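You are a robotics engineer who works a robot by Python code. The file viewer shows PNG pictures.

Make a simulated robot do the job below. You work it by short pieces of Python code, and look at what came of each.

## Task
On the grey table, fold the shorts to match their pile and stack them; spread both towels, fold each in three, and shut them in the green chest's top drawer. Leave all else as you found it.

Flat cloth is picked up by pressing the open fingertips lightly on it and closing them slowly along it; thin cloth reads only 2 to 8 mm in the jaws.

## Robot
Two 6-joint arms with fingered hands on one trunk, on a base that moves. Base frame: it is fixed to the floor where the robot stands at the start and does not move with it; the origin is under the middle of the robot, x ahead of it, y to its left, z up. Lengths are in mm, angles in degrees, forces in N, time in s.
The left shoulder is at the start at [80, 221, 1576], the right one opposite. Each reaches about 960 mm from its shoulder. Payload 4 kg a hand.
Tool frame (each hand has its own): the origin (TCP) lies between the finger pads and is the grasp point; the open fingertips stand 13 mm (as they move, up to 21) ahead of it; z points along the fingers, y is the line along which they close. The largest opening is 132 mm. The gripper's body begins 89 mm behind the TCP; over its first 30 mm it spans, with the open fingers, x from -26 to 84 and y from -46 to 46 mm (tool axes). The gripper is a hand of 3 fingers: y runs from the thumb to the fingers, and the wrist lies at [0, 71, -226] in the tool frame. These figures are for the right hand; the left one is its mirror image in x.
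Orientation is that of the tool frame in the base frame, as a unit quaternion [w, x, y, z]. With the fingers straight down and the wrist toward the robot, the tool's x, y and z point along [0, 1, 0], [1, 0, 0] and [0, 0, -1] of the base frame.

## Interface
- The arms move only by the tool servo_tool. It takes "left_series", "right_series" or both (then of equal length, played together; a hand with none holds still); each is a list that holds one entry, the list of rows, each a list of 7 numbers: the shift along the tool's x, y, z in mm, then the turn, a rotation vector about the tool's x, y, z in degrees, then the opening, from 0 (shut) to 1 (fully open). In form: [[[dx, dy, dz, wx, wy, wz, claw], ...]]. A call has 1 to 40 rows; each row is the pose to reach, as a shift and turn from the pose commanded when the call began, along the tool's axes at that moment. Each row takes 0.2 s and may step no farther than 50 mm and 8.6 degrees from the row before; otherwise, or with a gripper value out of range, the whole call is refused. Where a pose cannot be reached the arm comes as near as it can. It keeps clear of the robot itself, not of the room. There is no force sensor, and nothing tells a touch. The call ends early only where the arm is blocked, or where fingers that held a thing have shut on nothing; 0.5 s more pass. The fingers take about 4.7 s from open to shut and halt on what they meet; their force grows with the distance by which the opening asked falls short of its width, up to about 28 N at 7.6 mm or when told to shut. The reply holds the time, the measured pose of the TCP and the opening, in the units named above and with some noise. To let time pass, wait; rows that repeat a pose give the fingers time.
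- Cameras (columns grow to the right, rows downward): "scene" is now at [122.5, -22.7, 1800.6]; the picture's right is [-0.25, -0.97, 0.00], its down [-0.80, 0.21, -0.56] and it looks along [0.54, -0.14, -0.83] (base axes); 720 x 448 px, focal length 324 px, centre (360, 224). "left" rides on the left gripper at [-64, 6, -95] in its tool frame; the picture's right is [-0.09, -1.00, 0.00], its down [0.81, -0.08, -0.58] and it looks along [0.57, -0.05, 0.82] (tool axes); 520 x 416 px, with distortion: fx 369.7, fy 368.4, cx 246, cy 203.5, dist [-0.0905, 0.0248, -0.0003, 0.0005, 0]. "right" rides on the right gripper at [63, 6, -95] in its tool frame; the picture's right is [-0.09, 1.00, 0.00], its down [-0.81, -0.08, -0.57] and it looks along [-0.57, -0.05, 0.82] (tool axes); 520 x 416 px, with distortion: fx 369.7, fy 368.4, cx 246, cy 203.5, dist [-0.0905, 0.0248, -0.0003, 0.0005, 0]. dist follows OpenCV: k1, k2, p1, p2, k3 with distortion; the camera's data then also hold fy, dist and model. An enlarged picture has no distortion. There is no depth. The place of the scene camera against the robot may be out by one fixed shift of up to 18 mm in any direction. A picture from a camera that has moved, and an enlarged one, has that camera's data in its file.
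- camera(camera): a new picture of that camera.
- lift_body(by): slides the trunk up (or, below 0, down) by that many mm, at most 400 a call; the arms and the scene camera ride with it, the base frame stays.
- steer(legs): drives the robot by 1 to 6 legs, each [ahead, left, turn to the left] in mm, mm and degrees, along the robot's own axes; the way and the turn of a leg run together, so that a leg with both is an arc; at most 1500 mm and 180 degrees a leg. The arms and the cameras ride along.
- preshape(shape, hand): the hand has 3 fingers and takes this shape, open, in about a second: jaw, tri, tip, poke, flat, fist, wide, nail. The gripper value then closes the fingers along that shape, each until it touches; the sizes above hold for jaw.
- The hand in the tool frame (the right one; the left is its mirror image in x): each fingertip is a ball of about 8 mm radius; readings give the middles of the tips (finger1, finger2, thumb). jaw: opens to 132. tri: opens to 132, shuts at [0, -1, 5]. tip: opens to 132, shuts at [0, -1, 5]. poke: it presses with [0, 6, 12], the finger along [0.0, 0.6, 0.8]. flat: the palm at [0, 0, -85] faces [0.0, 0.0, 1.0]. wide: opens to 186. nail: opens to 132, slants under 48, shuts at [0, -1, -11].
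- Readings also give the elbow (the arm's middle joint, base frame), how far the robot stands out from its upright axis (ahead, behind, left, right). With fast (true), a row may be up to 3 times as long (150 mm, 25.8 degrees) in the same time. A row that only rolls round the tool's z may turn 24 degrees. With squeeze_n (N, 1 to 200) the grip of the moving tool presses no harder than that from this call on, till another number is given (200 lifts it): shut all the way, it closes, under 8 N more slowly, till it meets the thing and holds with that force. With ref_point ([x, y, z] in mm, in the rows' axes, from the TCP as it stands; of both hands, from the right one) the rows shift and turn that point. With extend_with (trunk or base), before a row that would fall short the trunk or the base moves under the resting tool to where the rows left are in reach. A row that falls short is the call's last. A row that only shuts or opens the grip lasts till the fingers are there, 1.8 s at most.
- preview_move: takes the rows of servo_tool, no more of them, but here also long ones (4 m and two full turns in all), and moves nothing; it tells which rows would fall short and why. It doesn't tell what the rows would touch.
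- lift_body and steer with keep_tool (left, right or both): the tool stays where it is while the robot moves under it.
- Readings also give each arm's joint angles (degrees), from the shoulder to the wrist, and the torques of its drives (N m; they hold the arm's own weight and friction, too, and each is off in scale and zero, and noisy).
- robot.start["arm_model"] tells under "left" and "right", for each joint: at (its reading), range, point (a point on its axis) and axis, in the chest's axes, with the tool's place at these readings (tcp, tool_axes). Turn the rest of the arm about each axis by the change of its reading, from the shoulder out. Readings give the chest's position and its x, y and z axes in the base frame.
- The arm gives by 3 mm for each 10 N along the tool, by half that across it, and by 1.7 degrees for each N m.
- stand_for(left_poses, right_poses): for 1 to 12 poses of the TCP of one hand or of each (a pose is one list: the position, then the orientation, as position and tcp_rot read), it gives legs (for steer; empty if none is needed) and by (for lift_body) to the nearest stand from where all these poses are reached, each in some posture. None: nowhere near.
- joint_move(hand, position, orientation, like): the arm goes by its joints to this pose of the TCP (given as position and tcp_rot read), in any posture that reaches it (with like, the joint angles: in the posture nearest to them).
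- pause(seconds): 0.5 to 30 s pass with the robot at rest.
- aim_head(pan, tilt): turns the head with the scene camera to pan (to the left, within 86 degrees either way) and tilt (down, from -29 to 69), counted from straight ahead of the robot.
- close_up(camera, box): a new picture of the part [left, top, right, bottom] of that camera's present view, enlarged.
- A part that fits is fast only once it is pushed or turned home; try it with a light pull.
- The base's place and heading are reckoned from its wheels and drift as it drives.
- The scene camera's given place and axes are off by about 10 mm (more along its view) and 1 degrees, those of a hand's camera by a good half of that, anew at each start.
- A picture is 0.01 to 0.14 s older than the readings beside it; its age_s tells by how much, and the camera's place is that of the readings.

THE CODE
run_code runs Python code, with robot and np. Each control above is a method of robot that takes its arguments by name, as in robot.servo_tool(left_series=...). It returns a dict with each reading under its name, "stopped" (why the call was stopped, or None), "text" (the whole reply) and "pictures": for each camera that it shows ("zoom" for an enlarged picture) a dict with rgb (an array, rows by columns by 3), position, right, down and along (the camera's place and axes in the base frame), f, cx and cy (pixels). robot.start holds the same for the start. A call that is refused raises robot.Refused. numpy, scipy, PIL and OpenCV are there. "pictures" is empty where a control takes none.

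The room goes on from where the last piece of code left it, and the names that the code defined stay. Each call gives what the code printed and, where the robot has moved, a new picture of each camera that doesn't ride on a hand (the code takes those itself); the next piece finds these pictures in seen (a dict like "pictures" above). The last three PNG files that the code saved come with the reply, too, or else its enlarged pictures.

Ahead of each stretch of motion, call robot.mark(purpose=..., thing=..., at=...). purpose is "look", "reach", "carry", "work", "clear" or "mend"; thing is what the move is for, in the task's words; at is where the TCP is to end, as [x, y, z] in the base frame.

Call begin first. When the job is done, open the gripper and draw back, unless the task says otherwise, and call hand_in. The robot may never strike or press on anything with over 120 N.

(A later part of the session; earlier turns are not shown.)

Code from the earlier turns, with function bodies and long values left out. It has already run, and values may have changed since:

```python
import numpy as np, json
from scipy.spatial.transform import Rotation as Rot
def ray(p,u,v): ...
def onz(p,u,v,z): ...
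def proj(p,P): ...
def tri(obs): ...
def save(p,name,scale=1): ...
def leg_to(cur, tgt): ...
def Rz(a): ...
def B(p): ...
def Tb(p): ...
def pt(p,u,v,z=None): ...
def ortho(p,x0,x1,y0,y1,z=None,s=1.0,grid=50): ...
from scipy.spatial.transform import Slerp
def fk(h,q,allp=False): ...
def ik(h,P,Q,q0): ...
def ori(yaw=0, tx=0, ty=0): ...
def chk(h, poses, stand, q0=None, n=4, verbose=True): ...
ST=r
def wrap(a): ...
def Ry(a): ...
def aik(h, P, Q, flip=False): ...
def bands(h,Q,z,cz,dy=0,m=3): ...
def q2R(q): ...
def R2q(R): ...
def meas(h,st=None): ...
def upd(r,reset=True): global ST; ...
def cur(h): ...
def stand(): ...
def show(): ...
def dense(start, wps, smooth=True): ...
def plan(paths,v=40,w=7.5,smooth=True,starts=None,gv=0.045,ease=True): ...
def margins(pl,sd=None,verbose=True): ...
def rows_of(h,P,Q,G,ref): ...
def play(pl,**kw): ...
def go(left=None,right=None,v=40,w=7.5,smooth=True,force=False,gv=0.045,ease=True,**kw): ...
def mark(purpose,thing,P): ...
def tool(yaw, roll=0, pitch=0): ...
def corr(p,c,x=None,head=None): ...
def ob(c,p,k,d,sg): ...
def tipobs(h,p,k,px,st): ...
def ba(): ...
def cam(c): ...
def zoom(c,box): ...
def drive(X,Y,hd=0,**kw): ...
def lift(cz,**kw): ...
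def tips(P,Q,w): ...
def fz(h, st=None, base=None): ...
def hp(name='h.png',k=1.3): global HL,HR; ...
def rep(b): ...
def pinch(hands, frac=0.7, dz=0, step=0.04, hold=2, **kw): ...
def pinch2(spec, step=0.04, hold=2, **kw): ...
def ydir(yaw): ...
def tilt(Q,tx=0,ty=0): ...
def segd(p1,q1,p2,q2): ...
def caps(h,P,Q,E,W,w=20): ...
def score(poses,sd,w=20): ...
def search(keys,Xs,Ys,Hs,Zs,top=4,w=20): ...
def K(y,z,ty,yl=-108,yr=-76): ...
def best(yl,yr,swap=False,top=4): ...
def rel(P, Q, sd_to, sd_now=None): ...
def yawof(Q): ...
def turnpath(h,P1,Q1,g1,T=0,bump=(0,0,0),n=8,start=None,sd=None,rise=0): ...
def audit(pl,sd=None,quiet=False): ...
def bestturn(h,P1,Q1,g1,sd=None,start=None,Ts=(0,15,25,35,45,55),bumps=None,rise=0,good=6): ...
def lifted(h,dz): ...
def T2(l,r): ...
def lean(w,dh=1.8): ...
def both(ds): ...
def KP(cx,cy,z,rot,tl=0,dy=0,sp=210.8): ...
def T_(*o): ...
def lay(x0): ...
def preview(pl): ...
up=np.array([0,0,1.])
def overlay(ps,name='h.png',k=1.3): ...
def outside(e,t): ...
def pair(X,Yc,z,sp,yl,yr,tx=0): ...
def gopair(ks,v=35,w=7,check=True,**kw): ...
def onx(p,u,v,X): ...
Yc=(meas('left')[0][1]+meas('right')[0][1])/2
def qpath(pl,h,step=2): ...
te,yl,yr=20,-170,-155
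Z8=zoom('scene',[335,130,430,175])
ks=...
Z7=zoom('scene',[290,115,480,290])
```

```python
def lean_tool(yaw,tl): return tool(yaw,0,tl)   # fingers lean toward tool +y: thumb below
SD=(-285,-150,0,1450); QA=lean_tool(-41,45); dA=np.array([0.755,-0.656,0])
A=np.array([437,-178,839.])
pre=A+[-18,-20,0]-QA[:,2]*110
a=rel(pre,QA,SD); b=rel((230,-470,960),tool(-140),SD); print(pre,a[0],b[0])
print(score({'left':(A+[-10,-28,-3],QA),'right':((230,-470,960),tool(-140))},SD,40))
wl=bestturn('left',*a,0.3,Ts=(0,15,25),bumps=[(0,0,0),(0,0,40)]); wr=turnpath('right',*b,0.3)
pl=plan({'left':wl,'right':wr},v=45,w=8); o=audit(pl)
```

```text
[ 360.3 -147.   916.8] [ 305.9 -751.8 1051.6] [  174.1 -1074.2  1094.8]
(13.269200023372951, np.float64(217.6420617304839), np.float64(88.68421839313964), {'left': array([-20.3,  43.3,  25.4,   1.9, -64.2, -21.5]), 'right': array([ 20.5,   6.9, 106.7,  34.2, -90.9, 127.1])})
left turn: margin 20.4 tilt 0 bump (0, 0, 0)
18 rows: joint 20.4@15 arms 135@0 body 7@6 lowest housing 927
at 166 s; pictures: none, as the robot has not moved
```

```python
mark('reach','purple towel',pre)
play(pl); drive(*SD[:3]); lift(1450); show(); hp()
S6=cam('scene'); ZV=zoom('scene',[320,85,450,185]); save(ZV,'zv.png',1.6)
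```

```text
drive [ 54. 601.   0.] None [-280.  -147.     0.1 1584.8] [-285.3 -143.3    0. ]
lift None [-280.1 -148.1    0.1 1449.8]
left [ 363.3 -149.1  918.1] z-ax [0.53, -0.46, -0.71] y-ax [0.53, -0.47, 0.71] w 39.1 dev None q [-17.1, 19.3, 0.0, 80.4, 1.9, -94.9, -23.6] tq [-0.95, 11.47, 0.32, 7.13, 0.35, 0.08, -0.24]
right [ 232.5 -470.6  959.9] z-ax [-0.0, 0.0, -1.0] y-ax [-0.77, -0.64, -0.0] w 37.2 dev None q [21.0, 6.5, 0.0, 107.7, 34.2, -91.5, 127.3] tq [0.21, 7.58, -0.25, 5.01, 0.22, 0.36, 0.13]
stand [-280.1 -148.1    0.1 1449.8] t 177.2 stopped None
at 177 s; pictures: scene, h.png, zv.png
```

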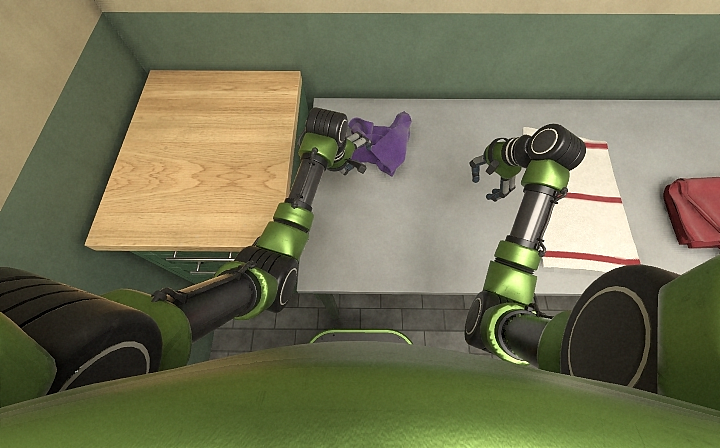

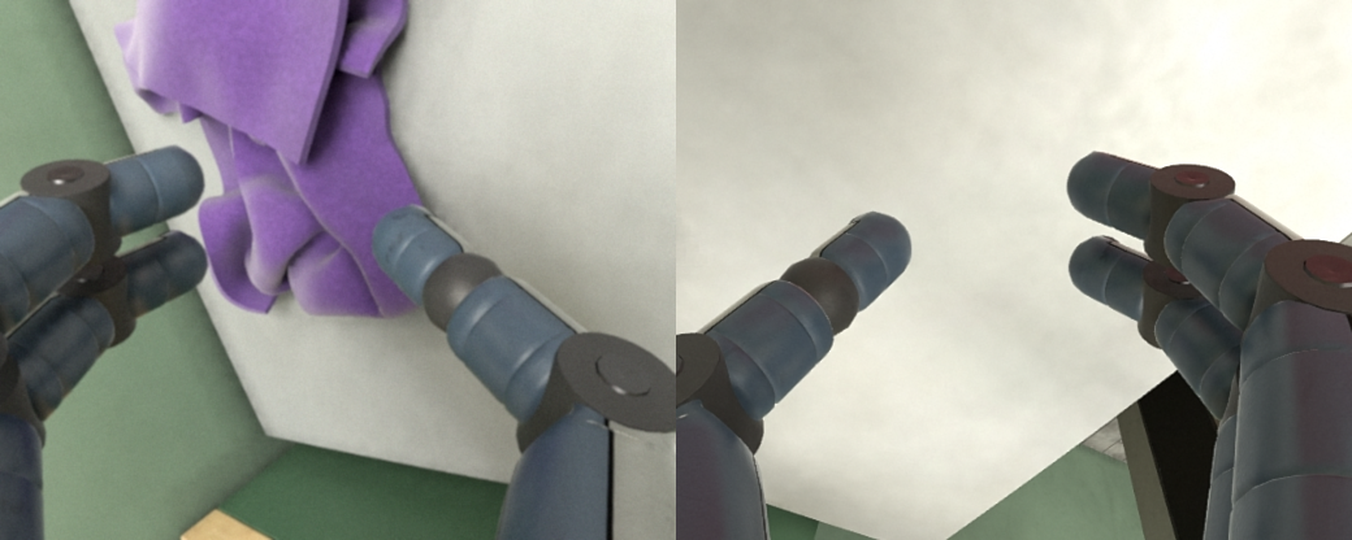

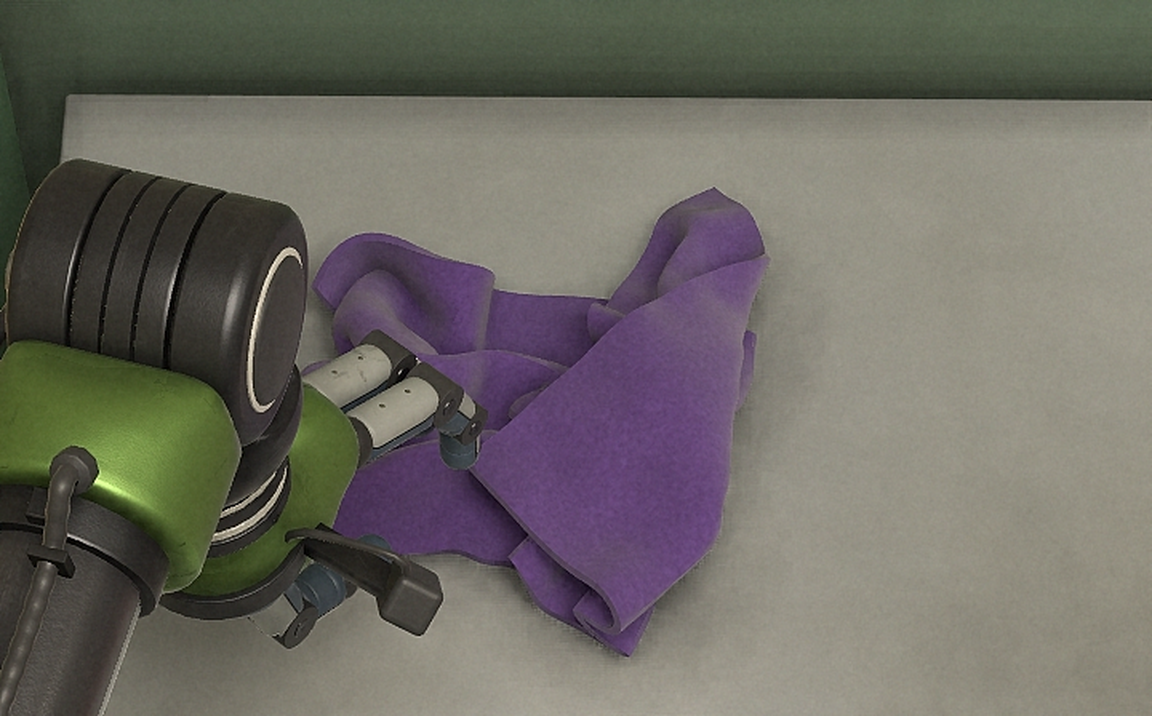

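```python
k=1.3; kz=1.6
ZL=zoom('left',[170,0,350,170]); save(ZL,'z.png',1.8)
A,e=T_((HL,303/k,165/k),(ZV,471/kz,468/kz)); print('A',A,e)
print('zig corner',T_((HL,371/k,77/k),(ZV,510/kz,555/kz)),'C',T_((HL,268/k,312/k),(ZV,313/kz,287/kz)))
# edge 1: intersect a scene ray with the plane through the hand camera and the edge's picture
def edge_pt(p1,uv1,p2,uva,uvb):
    o,d=ray(p1,*uv1); o2,a_=ray(p2,*uva); _,b_=ray(p2,*uvb); n=np.cross(a_,b_); return Tb(o+d*((o2-o)@n)/(d@n))
for u,v in [(490,490),(520,521),(560,556)]: print(edge_pt(ZV,(u/kz,v/kz),HL,(303/k,165/k),(335/k,40/k)))
```

```text
A [ 438.9 -179.8  837.6] [3.1, 3.1]
zig corner (array([ 413.1, -201.4,  803.4]), [1.3, 1.3]) C (array([ 551.3, -109.3,  823.7]), [1.1, 1.1])
[ 429.6 -191.2  832. ]
[ 413.9 -204.3  830.6]
[ 400.4 -222.1  823.1]
at 177 s; pictures: z.png
```

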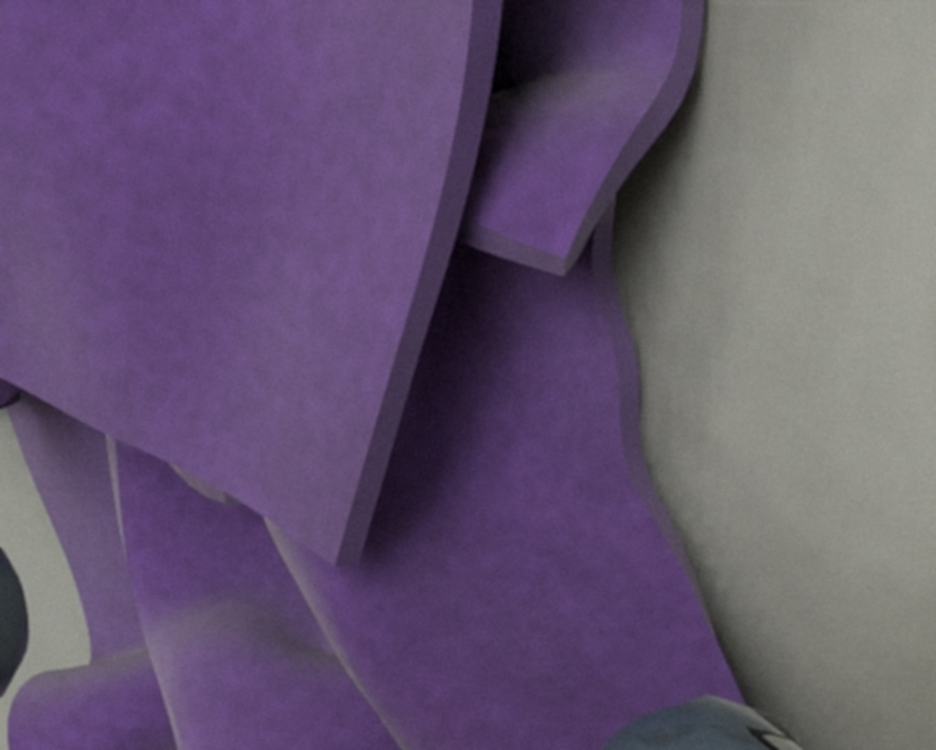

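```python
w=33; QA=lean_tool(-43,50); dA=ydir(-43)
th=np.array([422,-197,0.])+dA*11+[0,0,821]
PA=th-QA@np.array([0,-(w/2+8.8),3.7]); print(PA,tips(PA,QA,w))
mark('reach','purple towel',PA)
L=[(PA-dA*48+up*22,QA,w/132),(PA-dA*28+up*1,),(PA,)]
pl=plan({'left':L},v=[30,14,10]); o=audit(pl); assert o[:,0].min()>0
play(pl); hp(); ZV=zoom('scene',[330,115,430,190]); save(ZV,'zv.png',1.3); print(meas('left')[0])
```

```text
[ 439.9 -213.7  842.8] [[ 462.3 -218.1  858.2]
 [ 445.9 -235.7  858.2]
 [ 430.2 -204.7  820.8]]
9 rows: joint 14.7@8 arms 222@8 body 87@0 lowest housing 865
[ 440.  -213.6  841.7]
at 180 s; pictures: scene, h.png, zv.png
```

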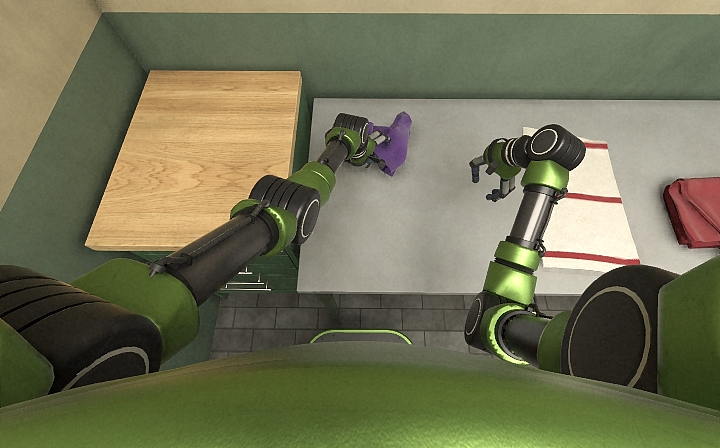

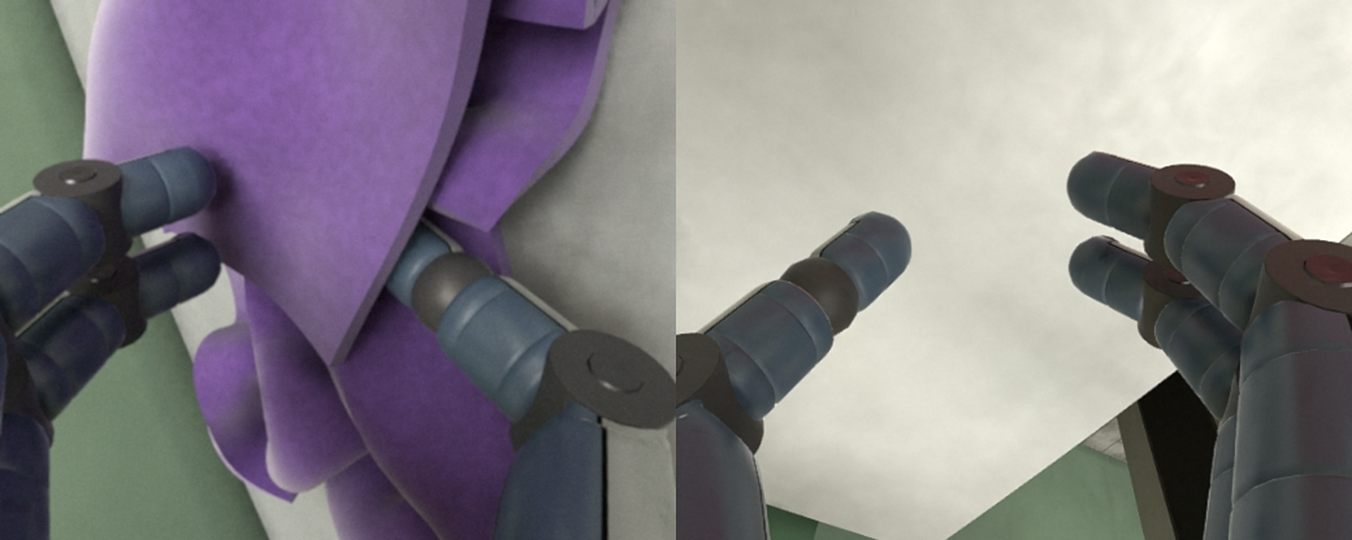

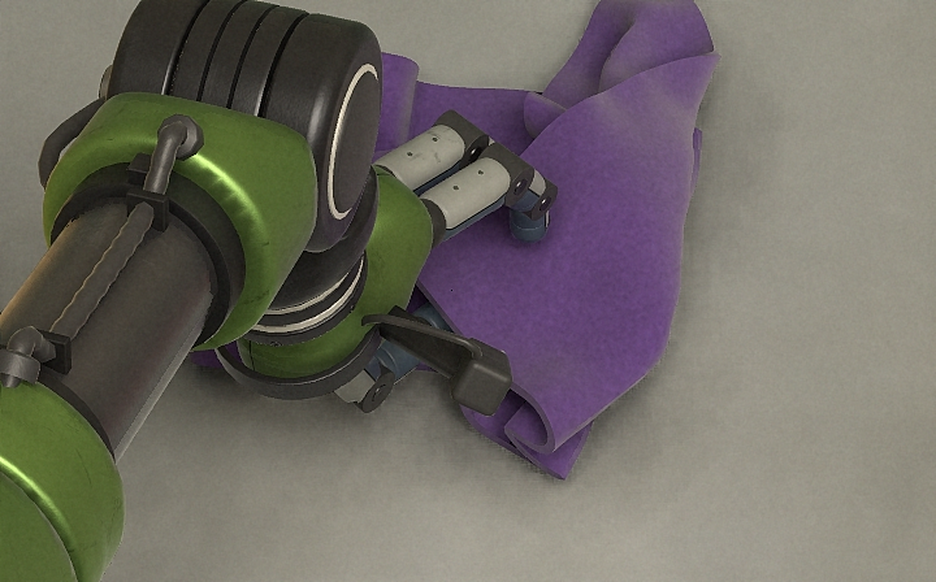

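```python
mark('work','purple towel',(420,-190,1010))
go(left=[(PA+[0,0,2],None,0.0),(None,None,0.0)],gv=0.045,ease=False); print(ST['left_grip_width'])
go(left=[(PA+[-5,3,50],),((420,-190,1010),lean_tool(-40,55))],v=[22,32]); show(); hp()
ZV=zoom('scene',[310,70,460,200]); save(ZV,'zv.png',1.4)
```

```text
14.1
left [ 419.7 -189.  1008.6] z-ax [0.63, -0.53, -0.57] y-ax [0.44, -0.37, 0.82] w 13.7 dev [-0.3  1.  -1.4] q [-18.2, 26.1, 0.0, 81.5, 5.4, -93.5, -20.7] tq [-0.49, 13.1, 0.3, 8.0, 0.47, 0.3, -0.29]
right [ 232.3 -470.4  958.9] z-ax [-0.0, 0.0, -1.0] y-ax [-0.77, -0.64, -0.0] w 37.2 dev None q [21.0, 6.4, 0.0, 107.6, 34.2, -91.4, 127.3] tq [0.29, 7.96, -0.42, 4.69, 0.31, 0.27, 0.17]
stand [-280.  -148.1    0.1 1450. ] t 183.5 stopped None
at 184 s; pictures: scene, h.png, zv.png
```

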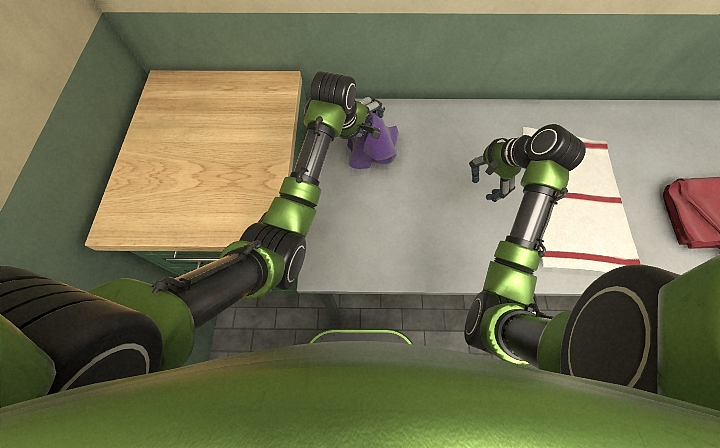

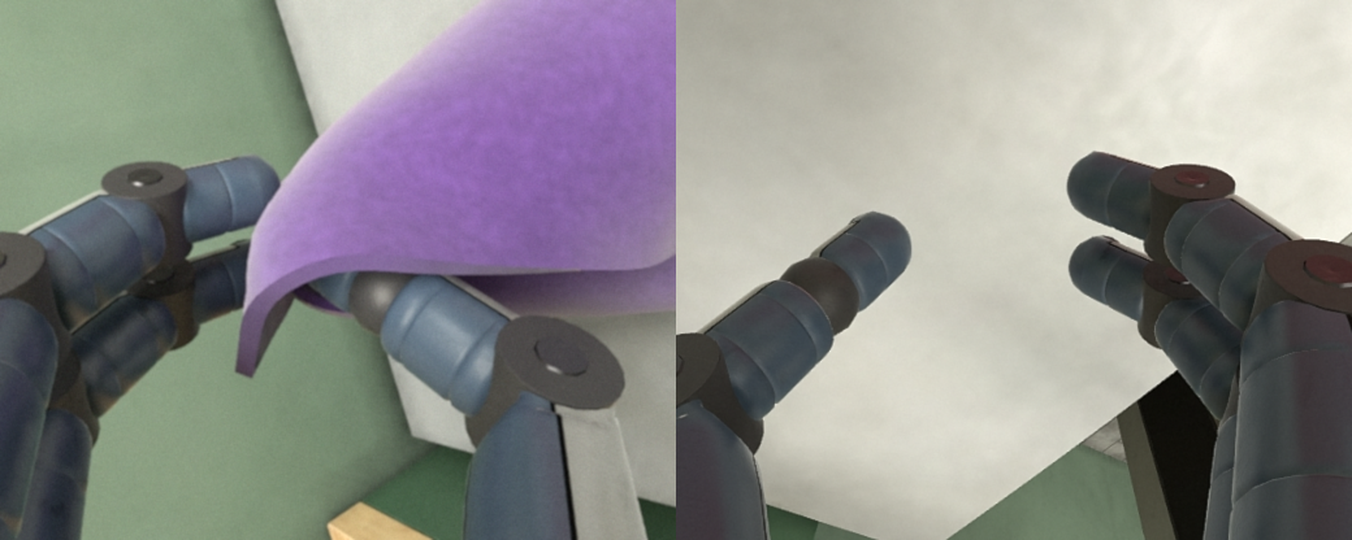

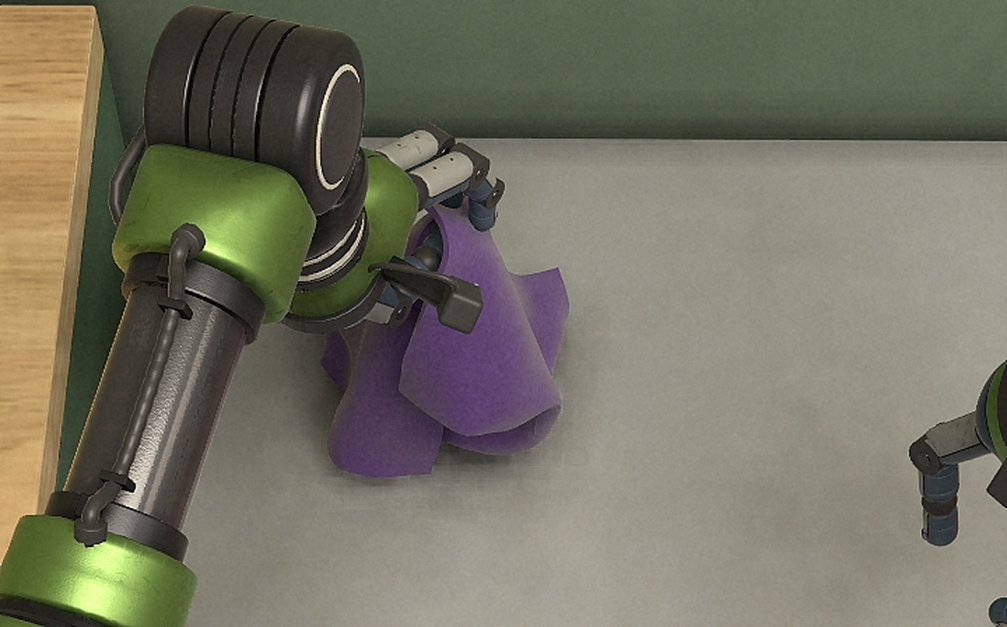

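```python
mark('work','purple towel',(370,-215,1310))
go(left=[((370,-215,1175),lean_tool(-35,62))],v=38)
lift(1585); show(); hp()
ZV=zoom('scene',[310,40,490,240]); save(ZV,'zv.png',1.6)
```

```text
lift None [-280.5 -148.3    0.1 1584.9]
left [ 369.4 -215.  1307.9] z-ax [0.73, -0.5, -0.47] y-ax [0.39, -0.27, 0.88] w 13.3 dev None q [-23.8, 26.6, 0.0, 107.4, 4.4, -112.3, -8.4] tq [-0.51, 13.29, 0.3, 6.41, 0.38, 0.31, -0.21]
right [ 232.  -470.7 1093.4] z-ax [-0.0, 0.0, -1.0] y-ax [-0.77, -0.64, -0.0] w 37.2 dev None q [21.0, 6.4, 0.0, 107.5, 34.2, -91.3, 127.2] tq [0.2, 8.79, -0.54, 5.39, 0.22, 0.22, 0.16]
stand [-280.5 -148.3    0.1 1584.9] t 188.4 stopped None
at 189 s; pictures: scene, h.png, zv.png
```

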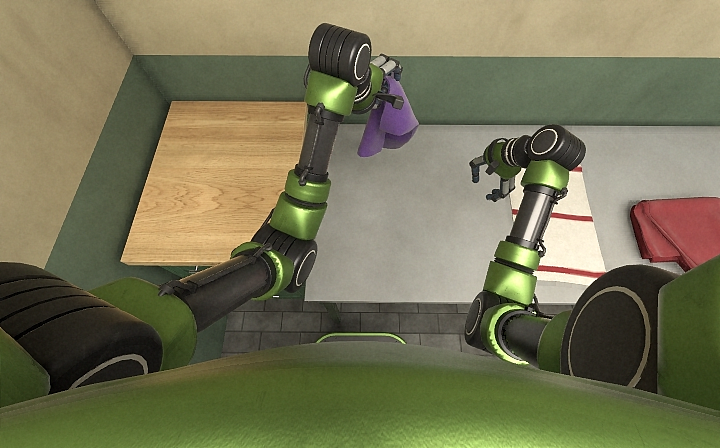

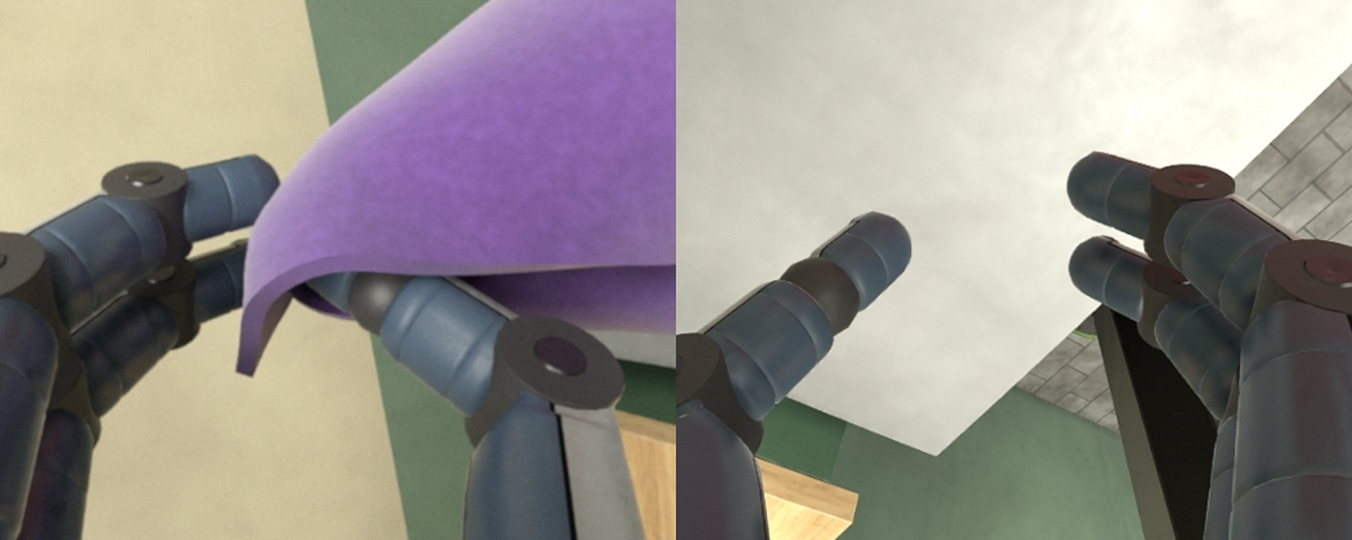

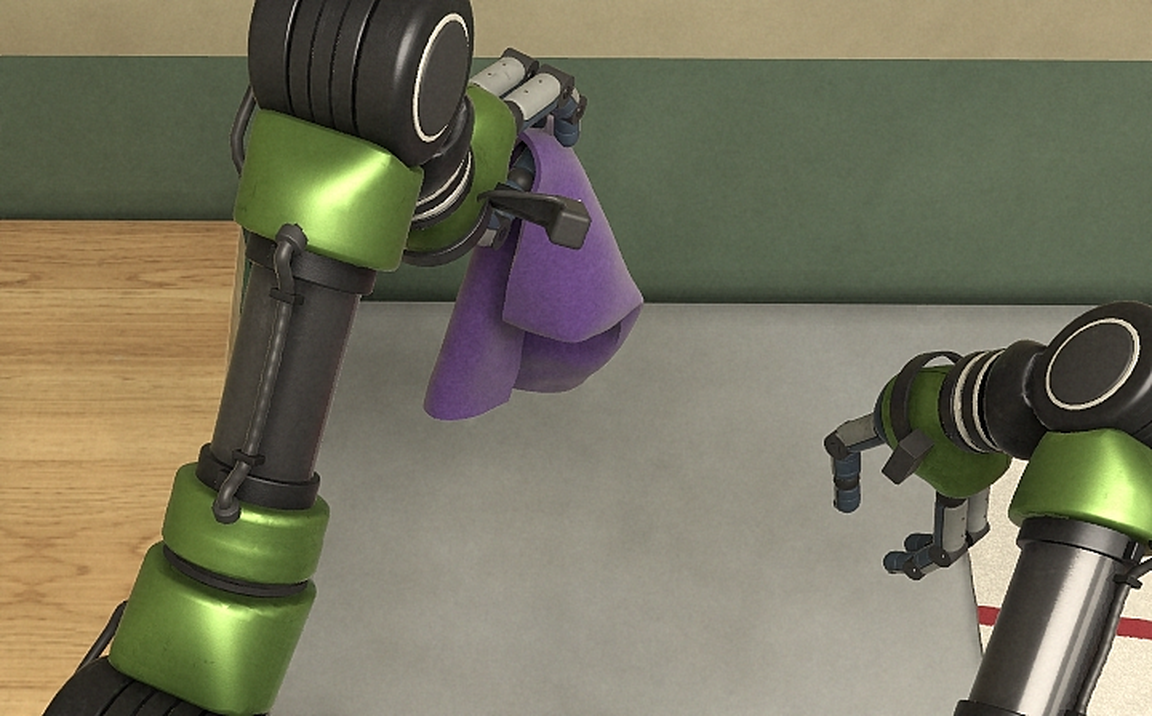

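```python
kz=1.6
for X in (320,345,370): print(X,'D',onx(ZV,504/kz,320/kz,X),'B',onx(ZV,507/kz,400/kz,X),'low',onx(ZV,450/kz,420/kz,X))
def side_tool(az,tl): return Rz(az)@tilt(tool(-90),tl)   # points along az, closing axis level, camera on top (right hand)
SD=(-345,-340,0,1585)
for yl in (10,20,30):
  for azr in (0,15):
    for PD,back in [((370,-320,1110),0),((370,-320,1110),130)]:
      Q=side_tool(azr,72); s=score({'left':((400,-310,1305),lean_tool(yl,65)),'right':(np.array(PD)-Q[:,2]*back,Q)},SD,45); print(yl,azr,back,np.round(s[:3]),s[3])
```

```text
320 D [ 320.  -197.6 1212.4] B [ 320.  -204.4 1125.3] low [ 320.  -163.  1100.9]
345 D [ 345.  -199.9 1182.7] B [ 345.  -206.9 1091.3] low [ 345.  -163.5 1065.8]
370 D [ 370.  -202.1 1153. ] B [ 370.  -209.5 1057.4] low [ 370.  -164.1 1030.7]
10 0 0 [11. 48. 51.] {'left': array([ -24. ,   34.4,   90.8,  -14. , -103.8,   28. ]), 'right': array([-21.8,  12.2,  76.1,  57.5, -22.9,  41.6])}
10 0 130 [11. 69. 24.] {'left': array([ -24. ,   34.4,   90.8,  -14. , -103.8,   28. ]), 'right': array([-29.4,  -5.5, 103.7,  29. , -24.9,  72.2])}
10 15 0 [11. 49. 68.] {'left': array([ -24. ,   34.4,   90.8,  -14. , -103.8,   28. ]), 'right': array([-14.6,  13.5,  74.3,  72.2, -43.1,  23.6])}
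10 15 130 [11. 93. 28.] {'left': array([ -24. ,   34.4,   90.8,  -14. , -103.8,   28. ]), 'right': array([-14.4,  -6.1, 104.3,  62.8, -47.2,  36.9])}
20 0 0 [11. 49. 51.] {'left': array([ -26.4,   37.1,   85.8,  -18.3, -104.5,   38.9]), 'right': array([-21.8,  12.2,  76.1,  57.5, -22.9,  41.6])}
20 0 130 [11. 61. 24.] {'left': array([ -26.4,   37.1,   85.8,  -18.3, -104.5,   38.9]), 'right': array([-29.4,  -5.5, 103.7,  29. , -24.9,  72.2])}
20 15 0 [11. 48. 68.] {'left': array([ -26.4,   37.1,   85.8,  -18.3, -104.5,   38.9]), 'right': array([-14.6,  13.5,  74.3,  72.2, -43.1,  23.6])}
20 15 130 [11. 92. 28.] {'left': array([ -26.4,   37.1,   85.8,  -18.3, -104.5,   38.9]), 'right': array([-14.4,  -6.1, 104.3,  62.8, -47.2,  36.9])}
30 0 0 [10. 53. 51.] {'left': array([ -28.2,   40.6,   79.3,  -21.7, -105.1,   49.7]), 'right': array([-21.8,  12.2,  76.1,  57.5, -22.9,  41.6])}
30 0 130 [10. 58. 24.] {'left': array([ -28.2,   40.6,   79.3,  -21.7, -105.1,   49.7]), 'right': array([-29.4,  -5.5, 103.7,  29. , -24.9,  72.2])}
30 15 0 [10. 50. 68.] {'left': array([ -28.2,   40.6,   79.3,  -21.7, -105.1,   49.7]), 'right': array([-14.6,  13.5,  74.3,  72.2, -43.1,  23.6])}
30 15 130 [10. 96. 28.] {'left': array([ -28.2,   40.6,   79.3,  -21.7, -105.1,   49.7]), 'right': array([-14.4,  -6.1, 104.3,  62.8, -47.2,  36.9])}
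at 189 s; pictures: none, as the robot has not moved
```

```python
mark('carry','purple towel',(400,-310,1305))
drive(*SD[:3])
Qr=side_tool(5,68); Pv=np.array([240,-345,1185.])
wl=turnpath('left',(400,-310,1305),lean_tool(22,65),0,n=6)
P0,Q0=cur('right'); sl=Slerp([0,1],Rot.from_matrix([Q0,Qr])); wr=[(P0+(Pv-P0)*s,sl(s).as_matrix(),0.3+0.05*s) for s in np.arange(1,7)/6]
pl=plan({'left':wl,'right':wr},v=35,w=6.5); o=audit(pl); assert o[:,0].min()>0 and o[:,1].min()>10
mark('reach','purple towel',Pv)
play(pl); upd(robot.pause(seconds=0.8),False); show(); hp()
ZV=zoom('scene',[270,30,450,200]); save(ZV,'zv.png',1.6)
```

```text
drive [ -60. -197.   -0.] None [-341.1 -348.8   -0.6 1584.7] [-342.7 -345.9    0. ]
15 rows: joint -1.9@5 arms 49@14 body 26@7 lowest housing 1154
Traceback (most recent call last):
  File "code90", line 7, in <module>
    pl=plan({'left':wl,'right':wr},v=35,w=6.5); o=audit(pl); assert o[:,0].min()>0 and o[:,1].min()>10
                                                                    ^^^^^^^^^^^^^^^^^^^^^^^^^^^^^^^^^^
AssertionError
at 192 s; pictures: scene
```

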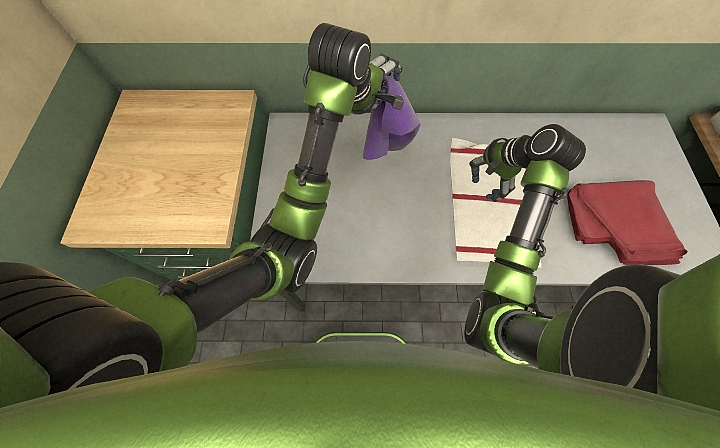

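```python
margins(pl)
wl=turnpath('left',(400,-310,1305),lean_tool(22,68),0,T=10,n=6)
pl=plan({'left':wl,'right':wr},v=35,w=6.5); o=audit(pl); margins(pl); assert o[:,0].min()>0 and o[:,1].min()>10
mark('reach','purple towel',Pv)
play(pl); show(); hp()
ZV=zoom('scene',[270,30,450,200]); save(ZV,'zv.png',1.6)
```

```text
left 15 rows; min margin -1.9 at row 5 [ 343.8 -376.  1307.6] [ -24.   32.  100.   -4. -117.   10.] end q [ -26.   36.   87.  -19. -106.   40.] 
right 15 rows; min margin 25.2 at row 0 [ 171.3 -665.1 1095.9] [ 19.   6. 108.  34. -90. 127.] end q [-25.  -6. 113.  36. -40.  69.] 
15 rows: joint 3.2@0 arms 44@14 body 26@7 lowest housing 1154
left 15 rows; min margin 3.2 at row 0 [ 310.2 -415.4 1309.2] [ -24.   27.  107.    4. -112.   -8.] end q [ -26.   35.   88.  -21. -103.   40.] 
right 15 rows; min margin 25.2 at row 0 [ 171.3 -665.1 1095.9] [ 19.   6. 108.  34. -90. 127.] end q [-25.  -6. 113.  36. -40.  69.] 
left [ 399.8 -308.4 1304.5] z-ax [0.86, 0.34, -0.37] y-ax [0.35, 0.14, 0.93] w 12.9 dev [-0.2  1.6 -0.5] q [-26.7, 34.6, 0.0, 89.1, -21.2, -103.3, 40.4] tq [-0.91, 15.24, 0.34, 6.88, -0.1, 0.33, -0.2]
right [ 240.4 -342.1 1184.8] z-ax [0.93, 0.08, -0.37] y-ax [0.09, -1.0, 0.0] w 43.3 dev [ 0.4  2.9 -0.2] q [-24.9, -7.0, 0.0, 113.7, 34.9, -40.0, 69.4] tq [0.38, 4.91, 0.14, 5.25, 0.17, 0.69, 0.01]
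stand [-340.8 -345.7   -0.6 1584.7] t 196.5 stopped None
at 198 s; pictures: scene, h.png, zv.png
```

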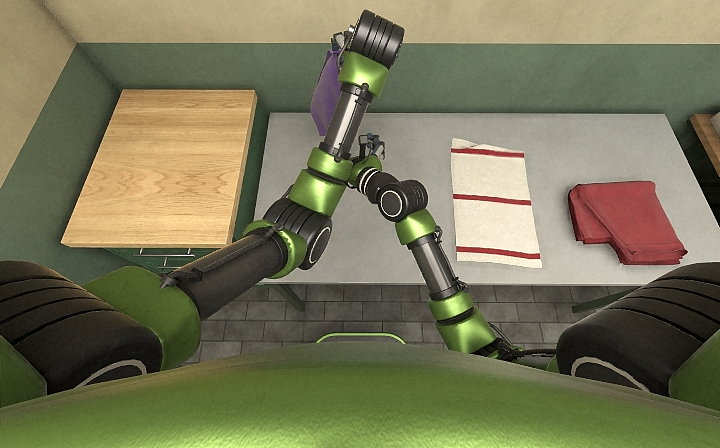

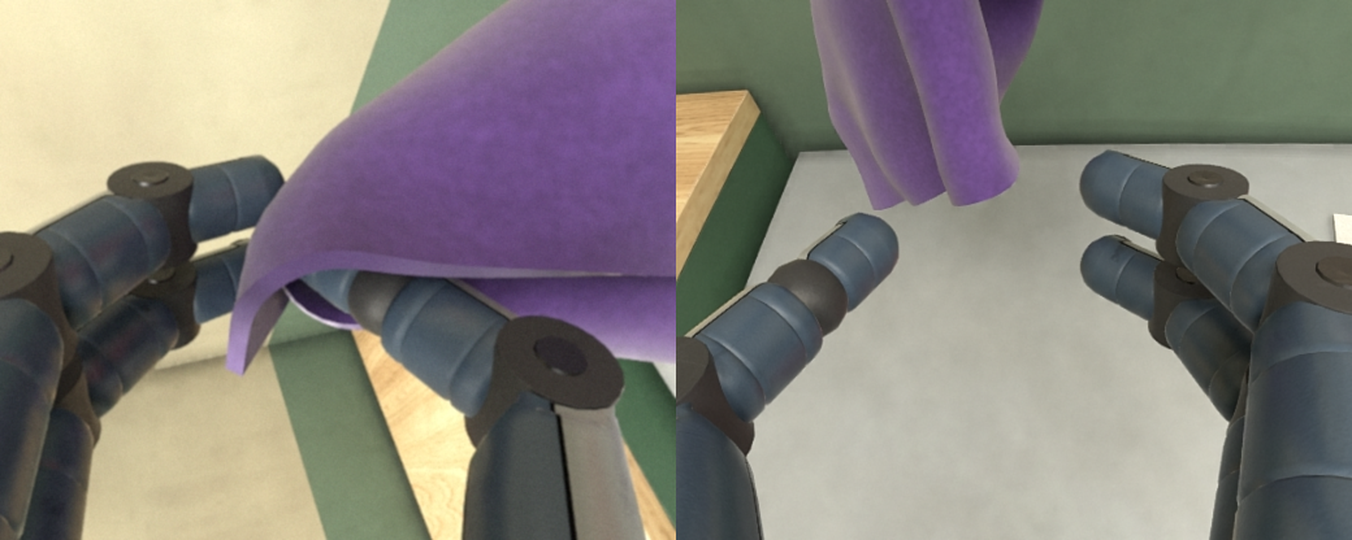

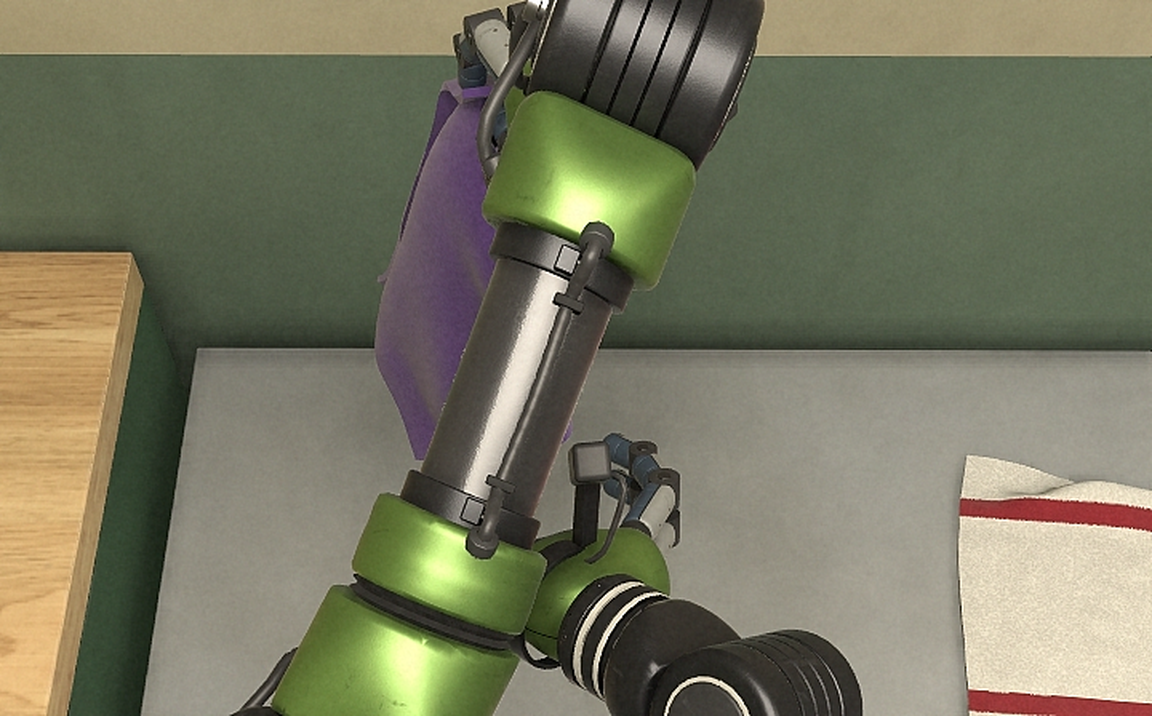

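```python
k=1.3; kz=1.6
print('tip',T_((ZV,417/kz,458/kz),(HR,(875-676)/k,209/k)),'right low',T_((ZV,570/kz,437/kz),(HR,(1016-676)/k,178/k)),'left bulge',T_((ZV,377/kz,355/kz),(HR,(829-676)/k,108/k)))
a=zoom('right',[80,0,320,192]); save(a,'z.png',1.8)
a=zoom('left',[150,120,520,330]); save(a,'z2.png',1.8)
```

```text
tip (array([ 388.5, -234.6, 1018.9]), [0.8, 0.8]) right low (array([ 306.7, -345.5, 1137.8]), [1.6, 1.6]) left bulge (array([ 430.3, -211.2, 1078. ]), [0.1, 0.1])
at 202 s; pictures: z.png, z2.png
```

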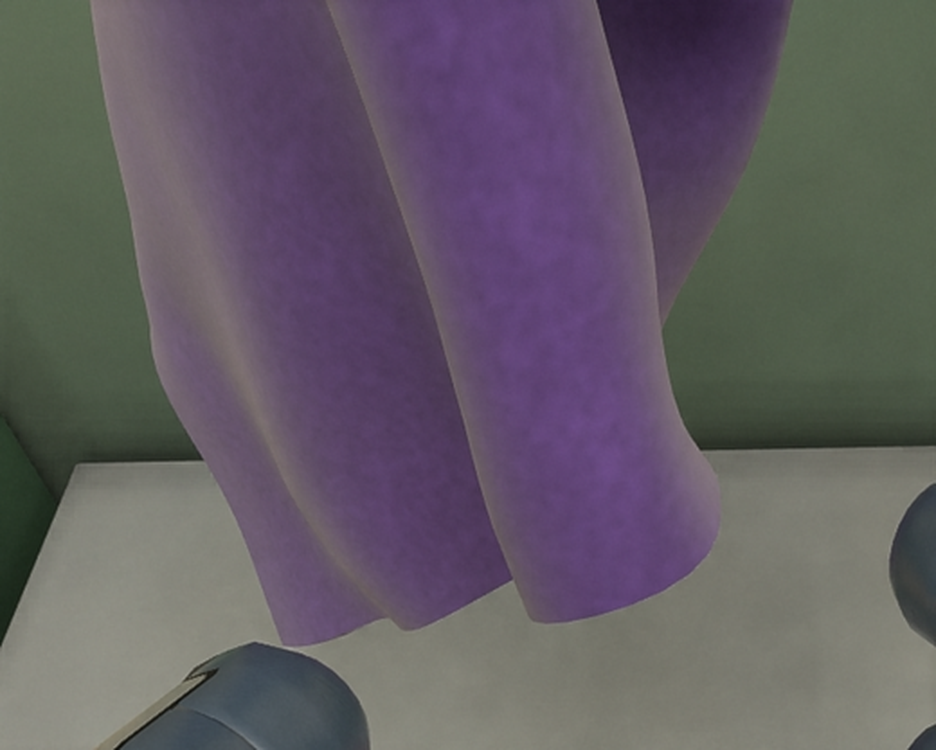

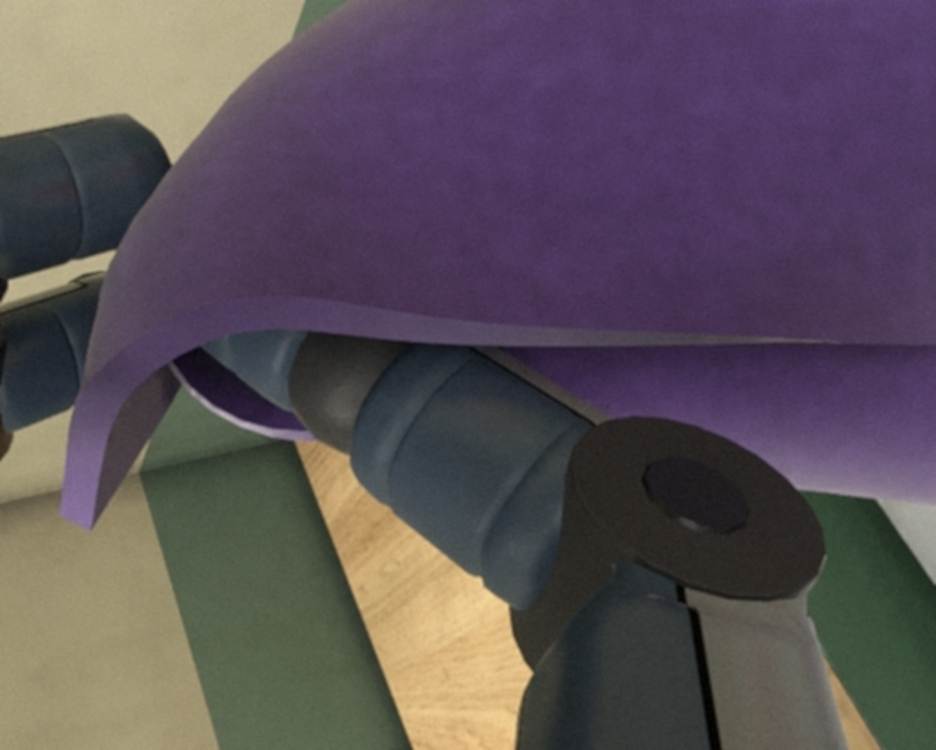

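```python
Qr=side_tool(28,93); Pv=np.array([255,-415,1190.])
pl=plan({'right':[(Pv,Qr,0.35)]},v=30,w=7); o=audit(pl); assert o[:,0].min()>0 and o[:,1].min()>10
mark('look','purple towel',Pv)
HR0=HR
play(pl); hp(); save(HR,'z.png',2)
```

```text
7 rows: joint 12.1@0 arms 51@0 body 26@3 lowest housing 1116
at 204 s; pictures: scene, h.png, z.png
```

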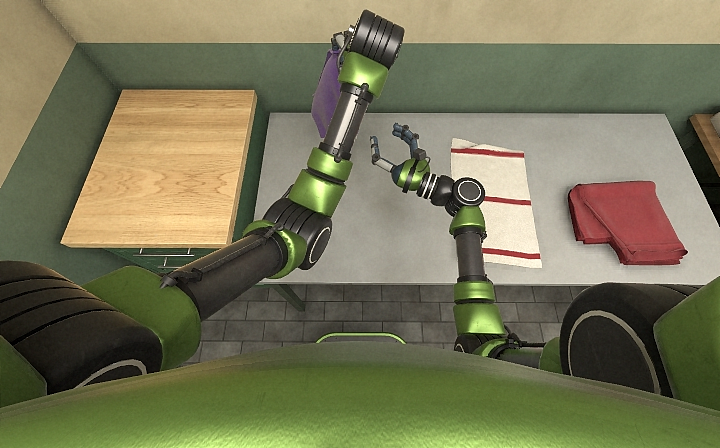

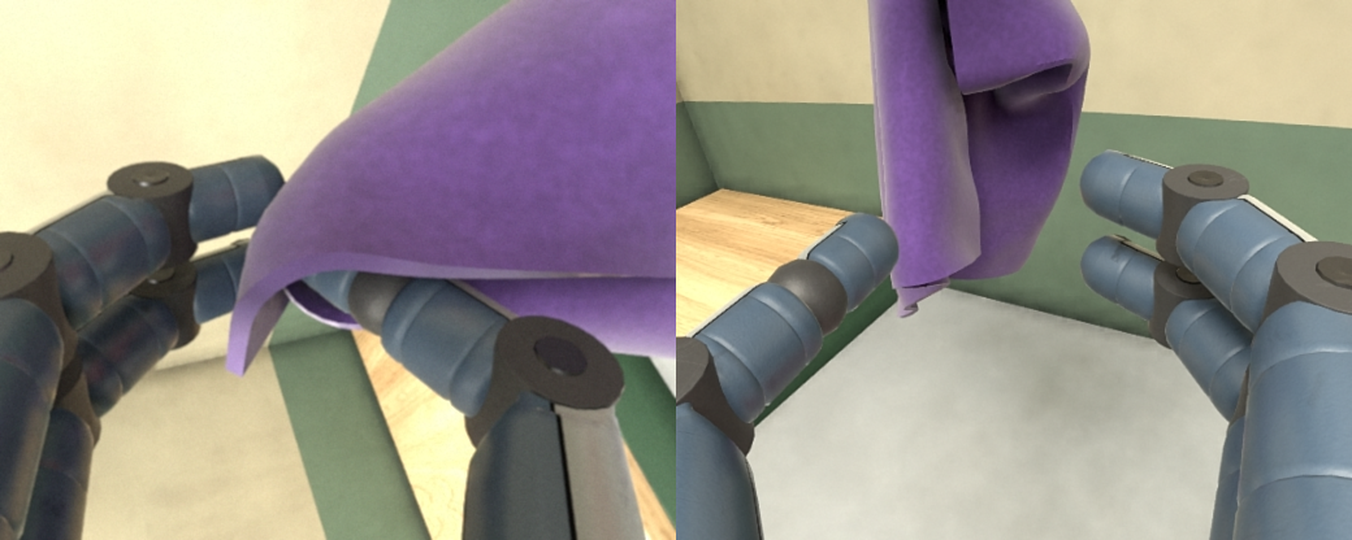

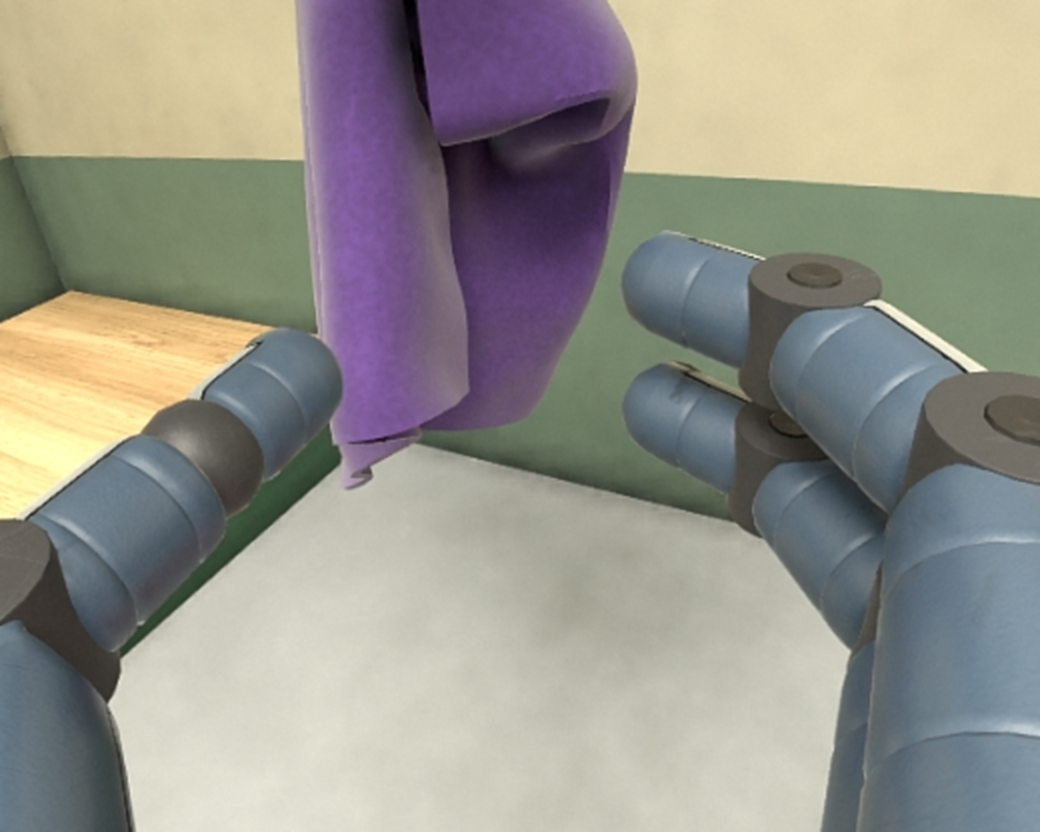

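```python
a=zoom('scene',[305,25,375,85]); save(a,'z.png',1.5)
b=zoom('left',[160,170,340,310]); save(b,'z2.png',1.8)
c=zoom('right',[130,0,350,260]); save(c,'z3.png',2); ZR=c; print(c['rgb'].shape)
```

```text
(417, 520, 3)
at 204 s; pictures: z.png, z2.png, z3.png
```

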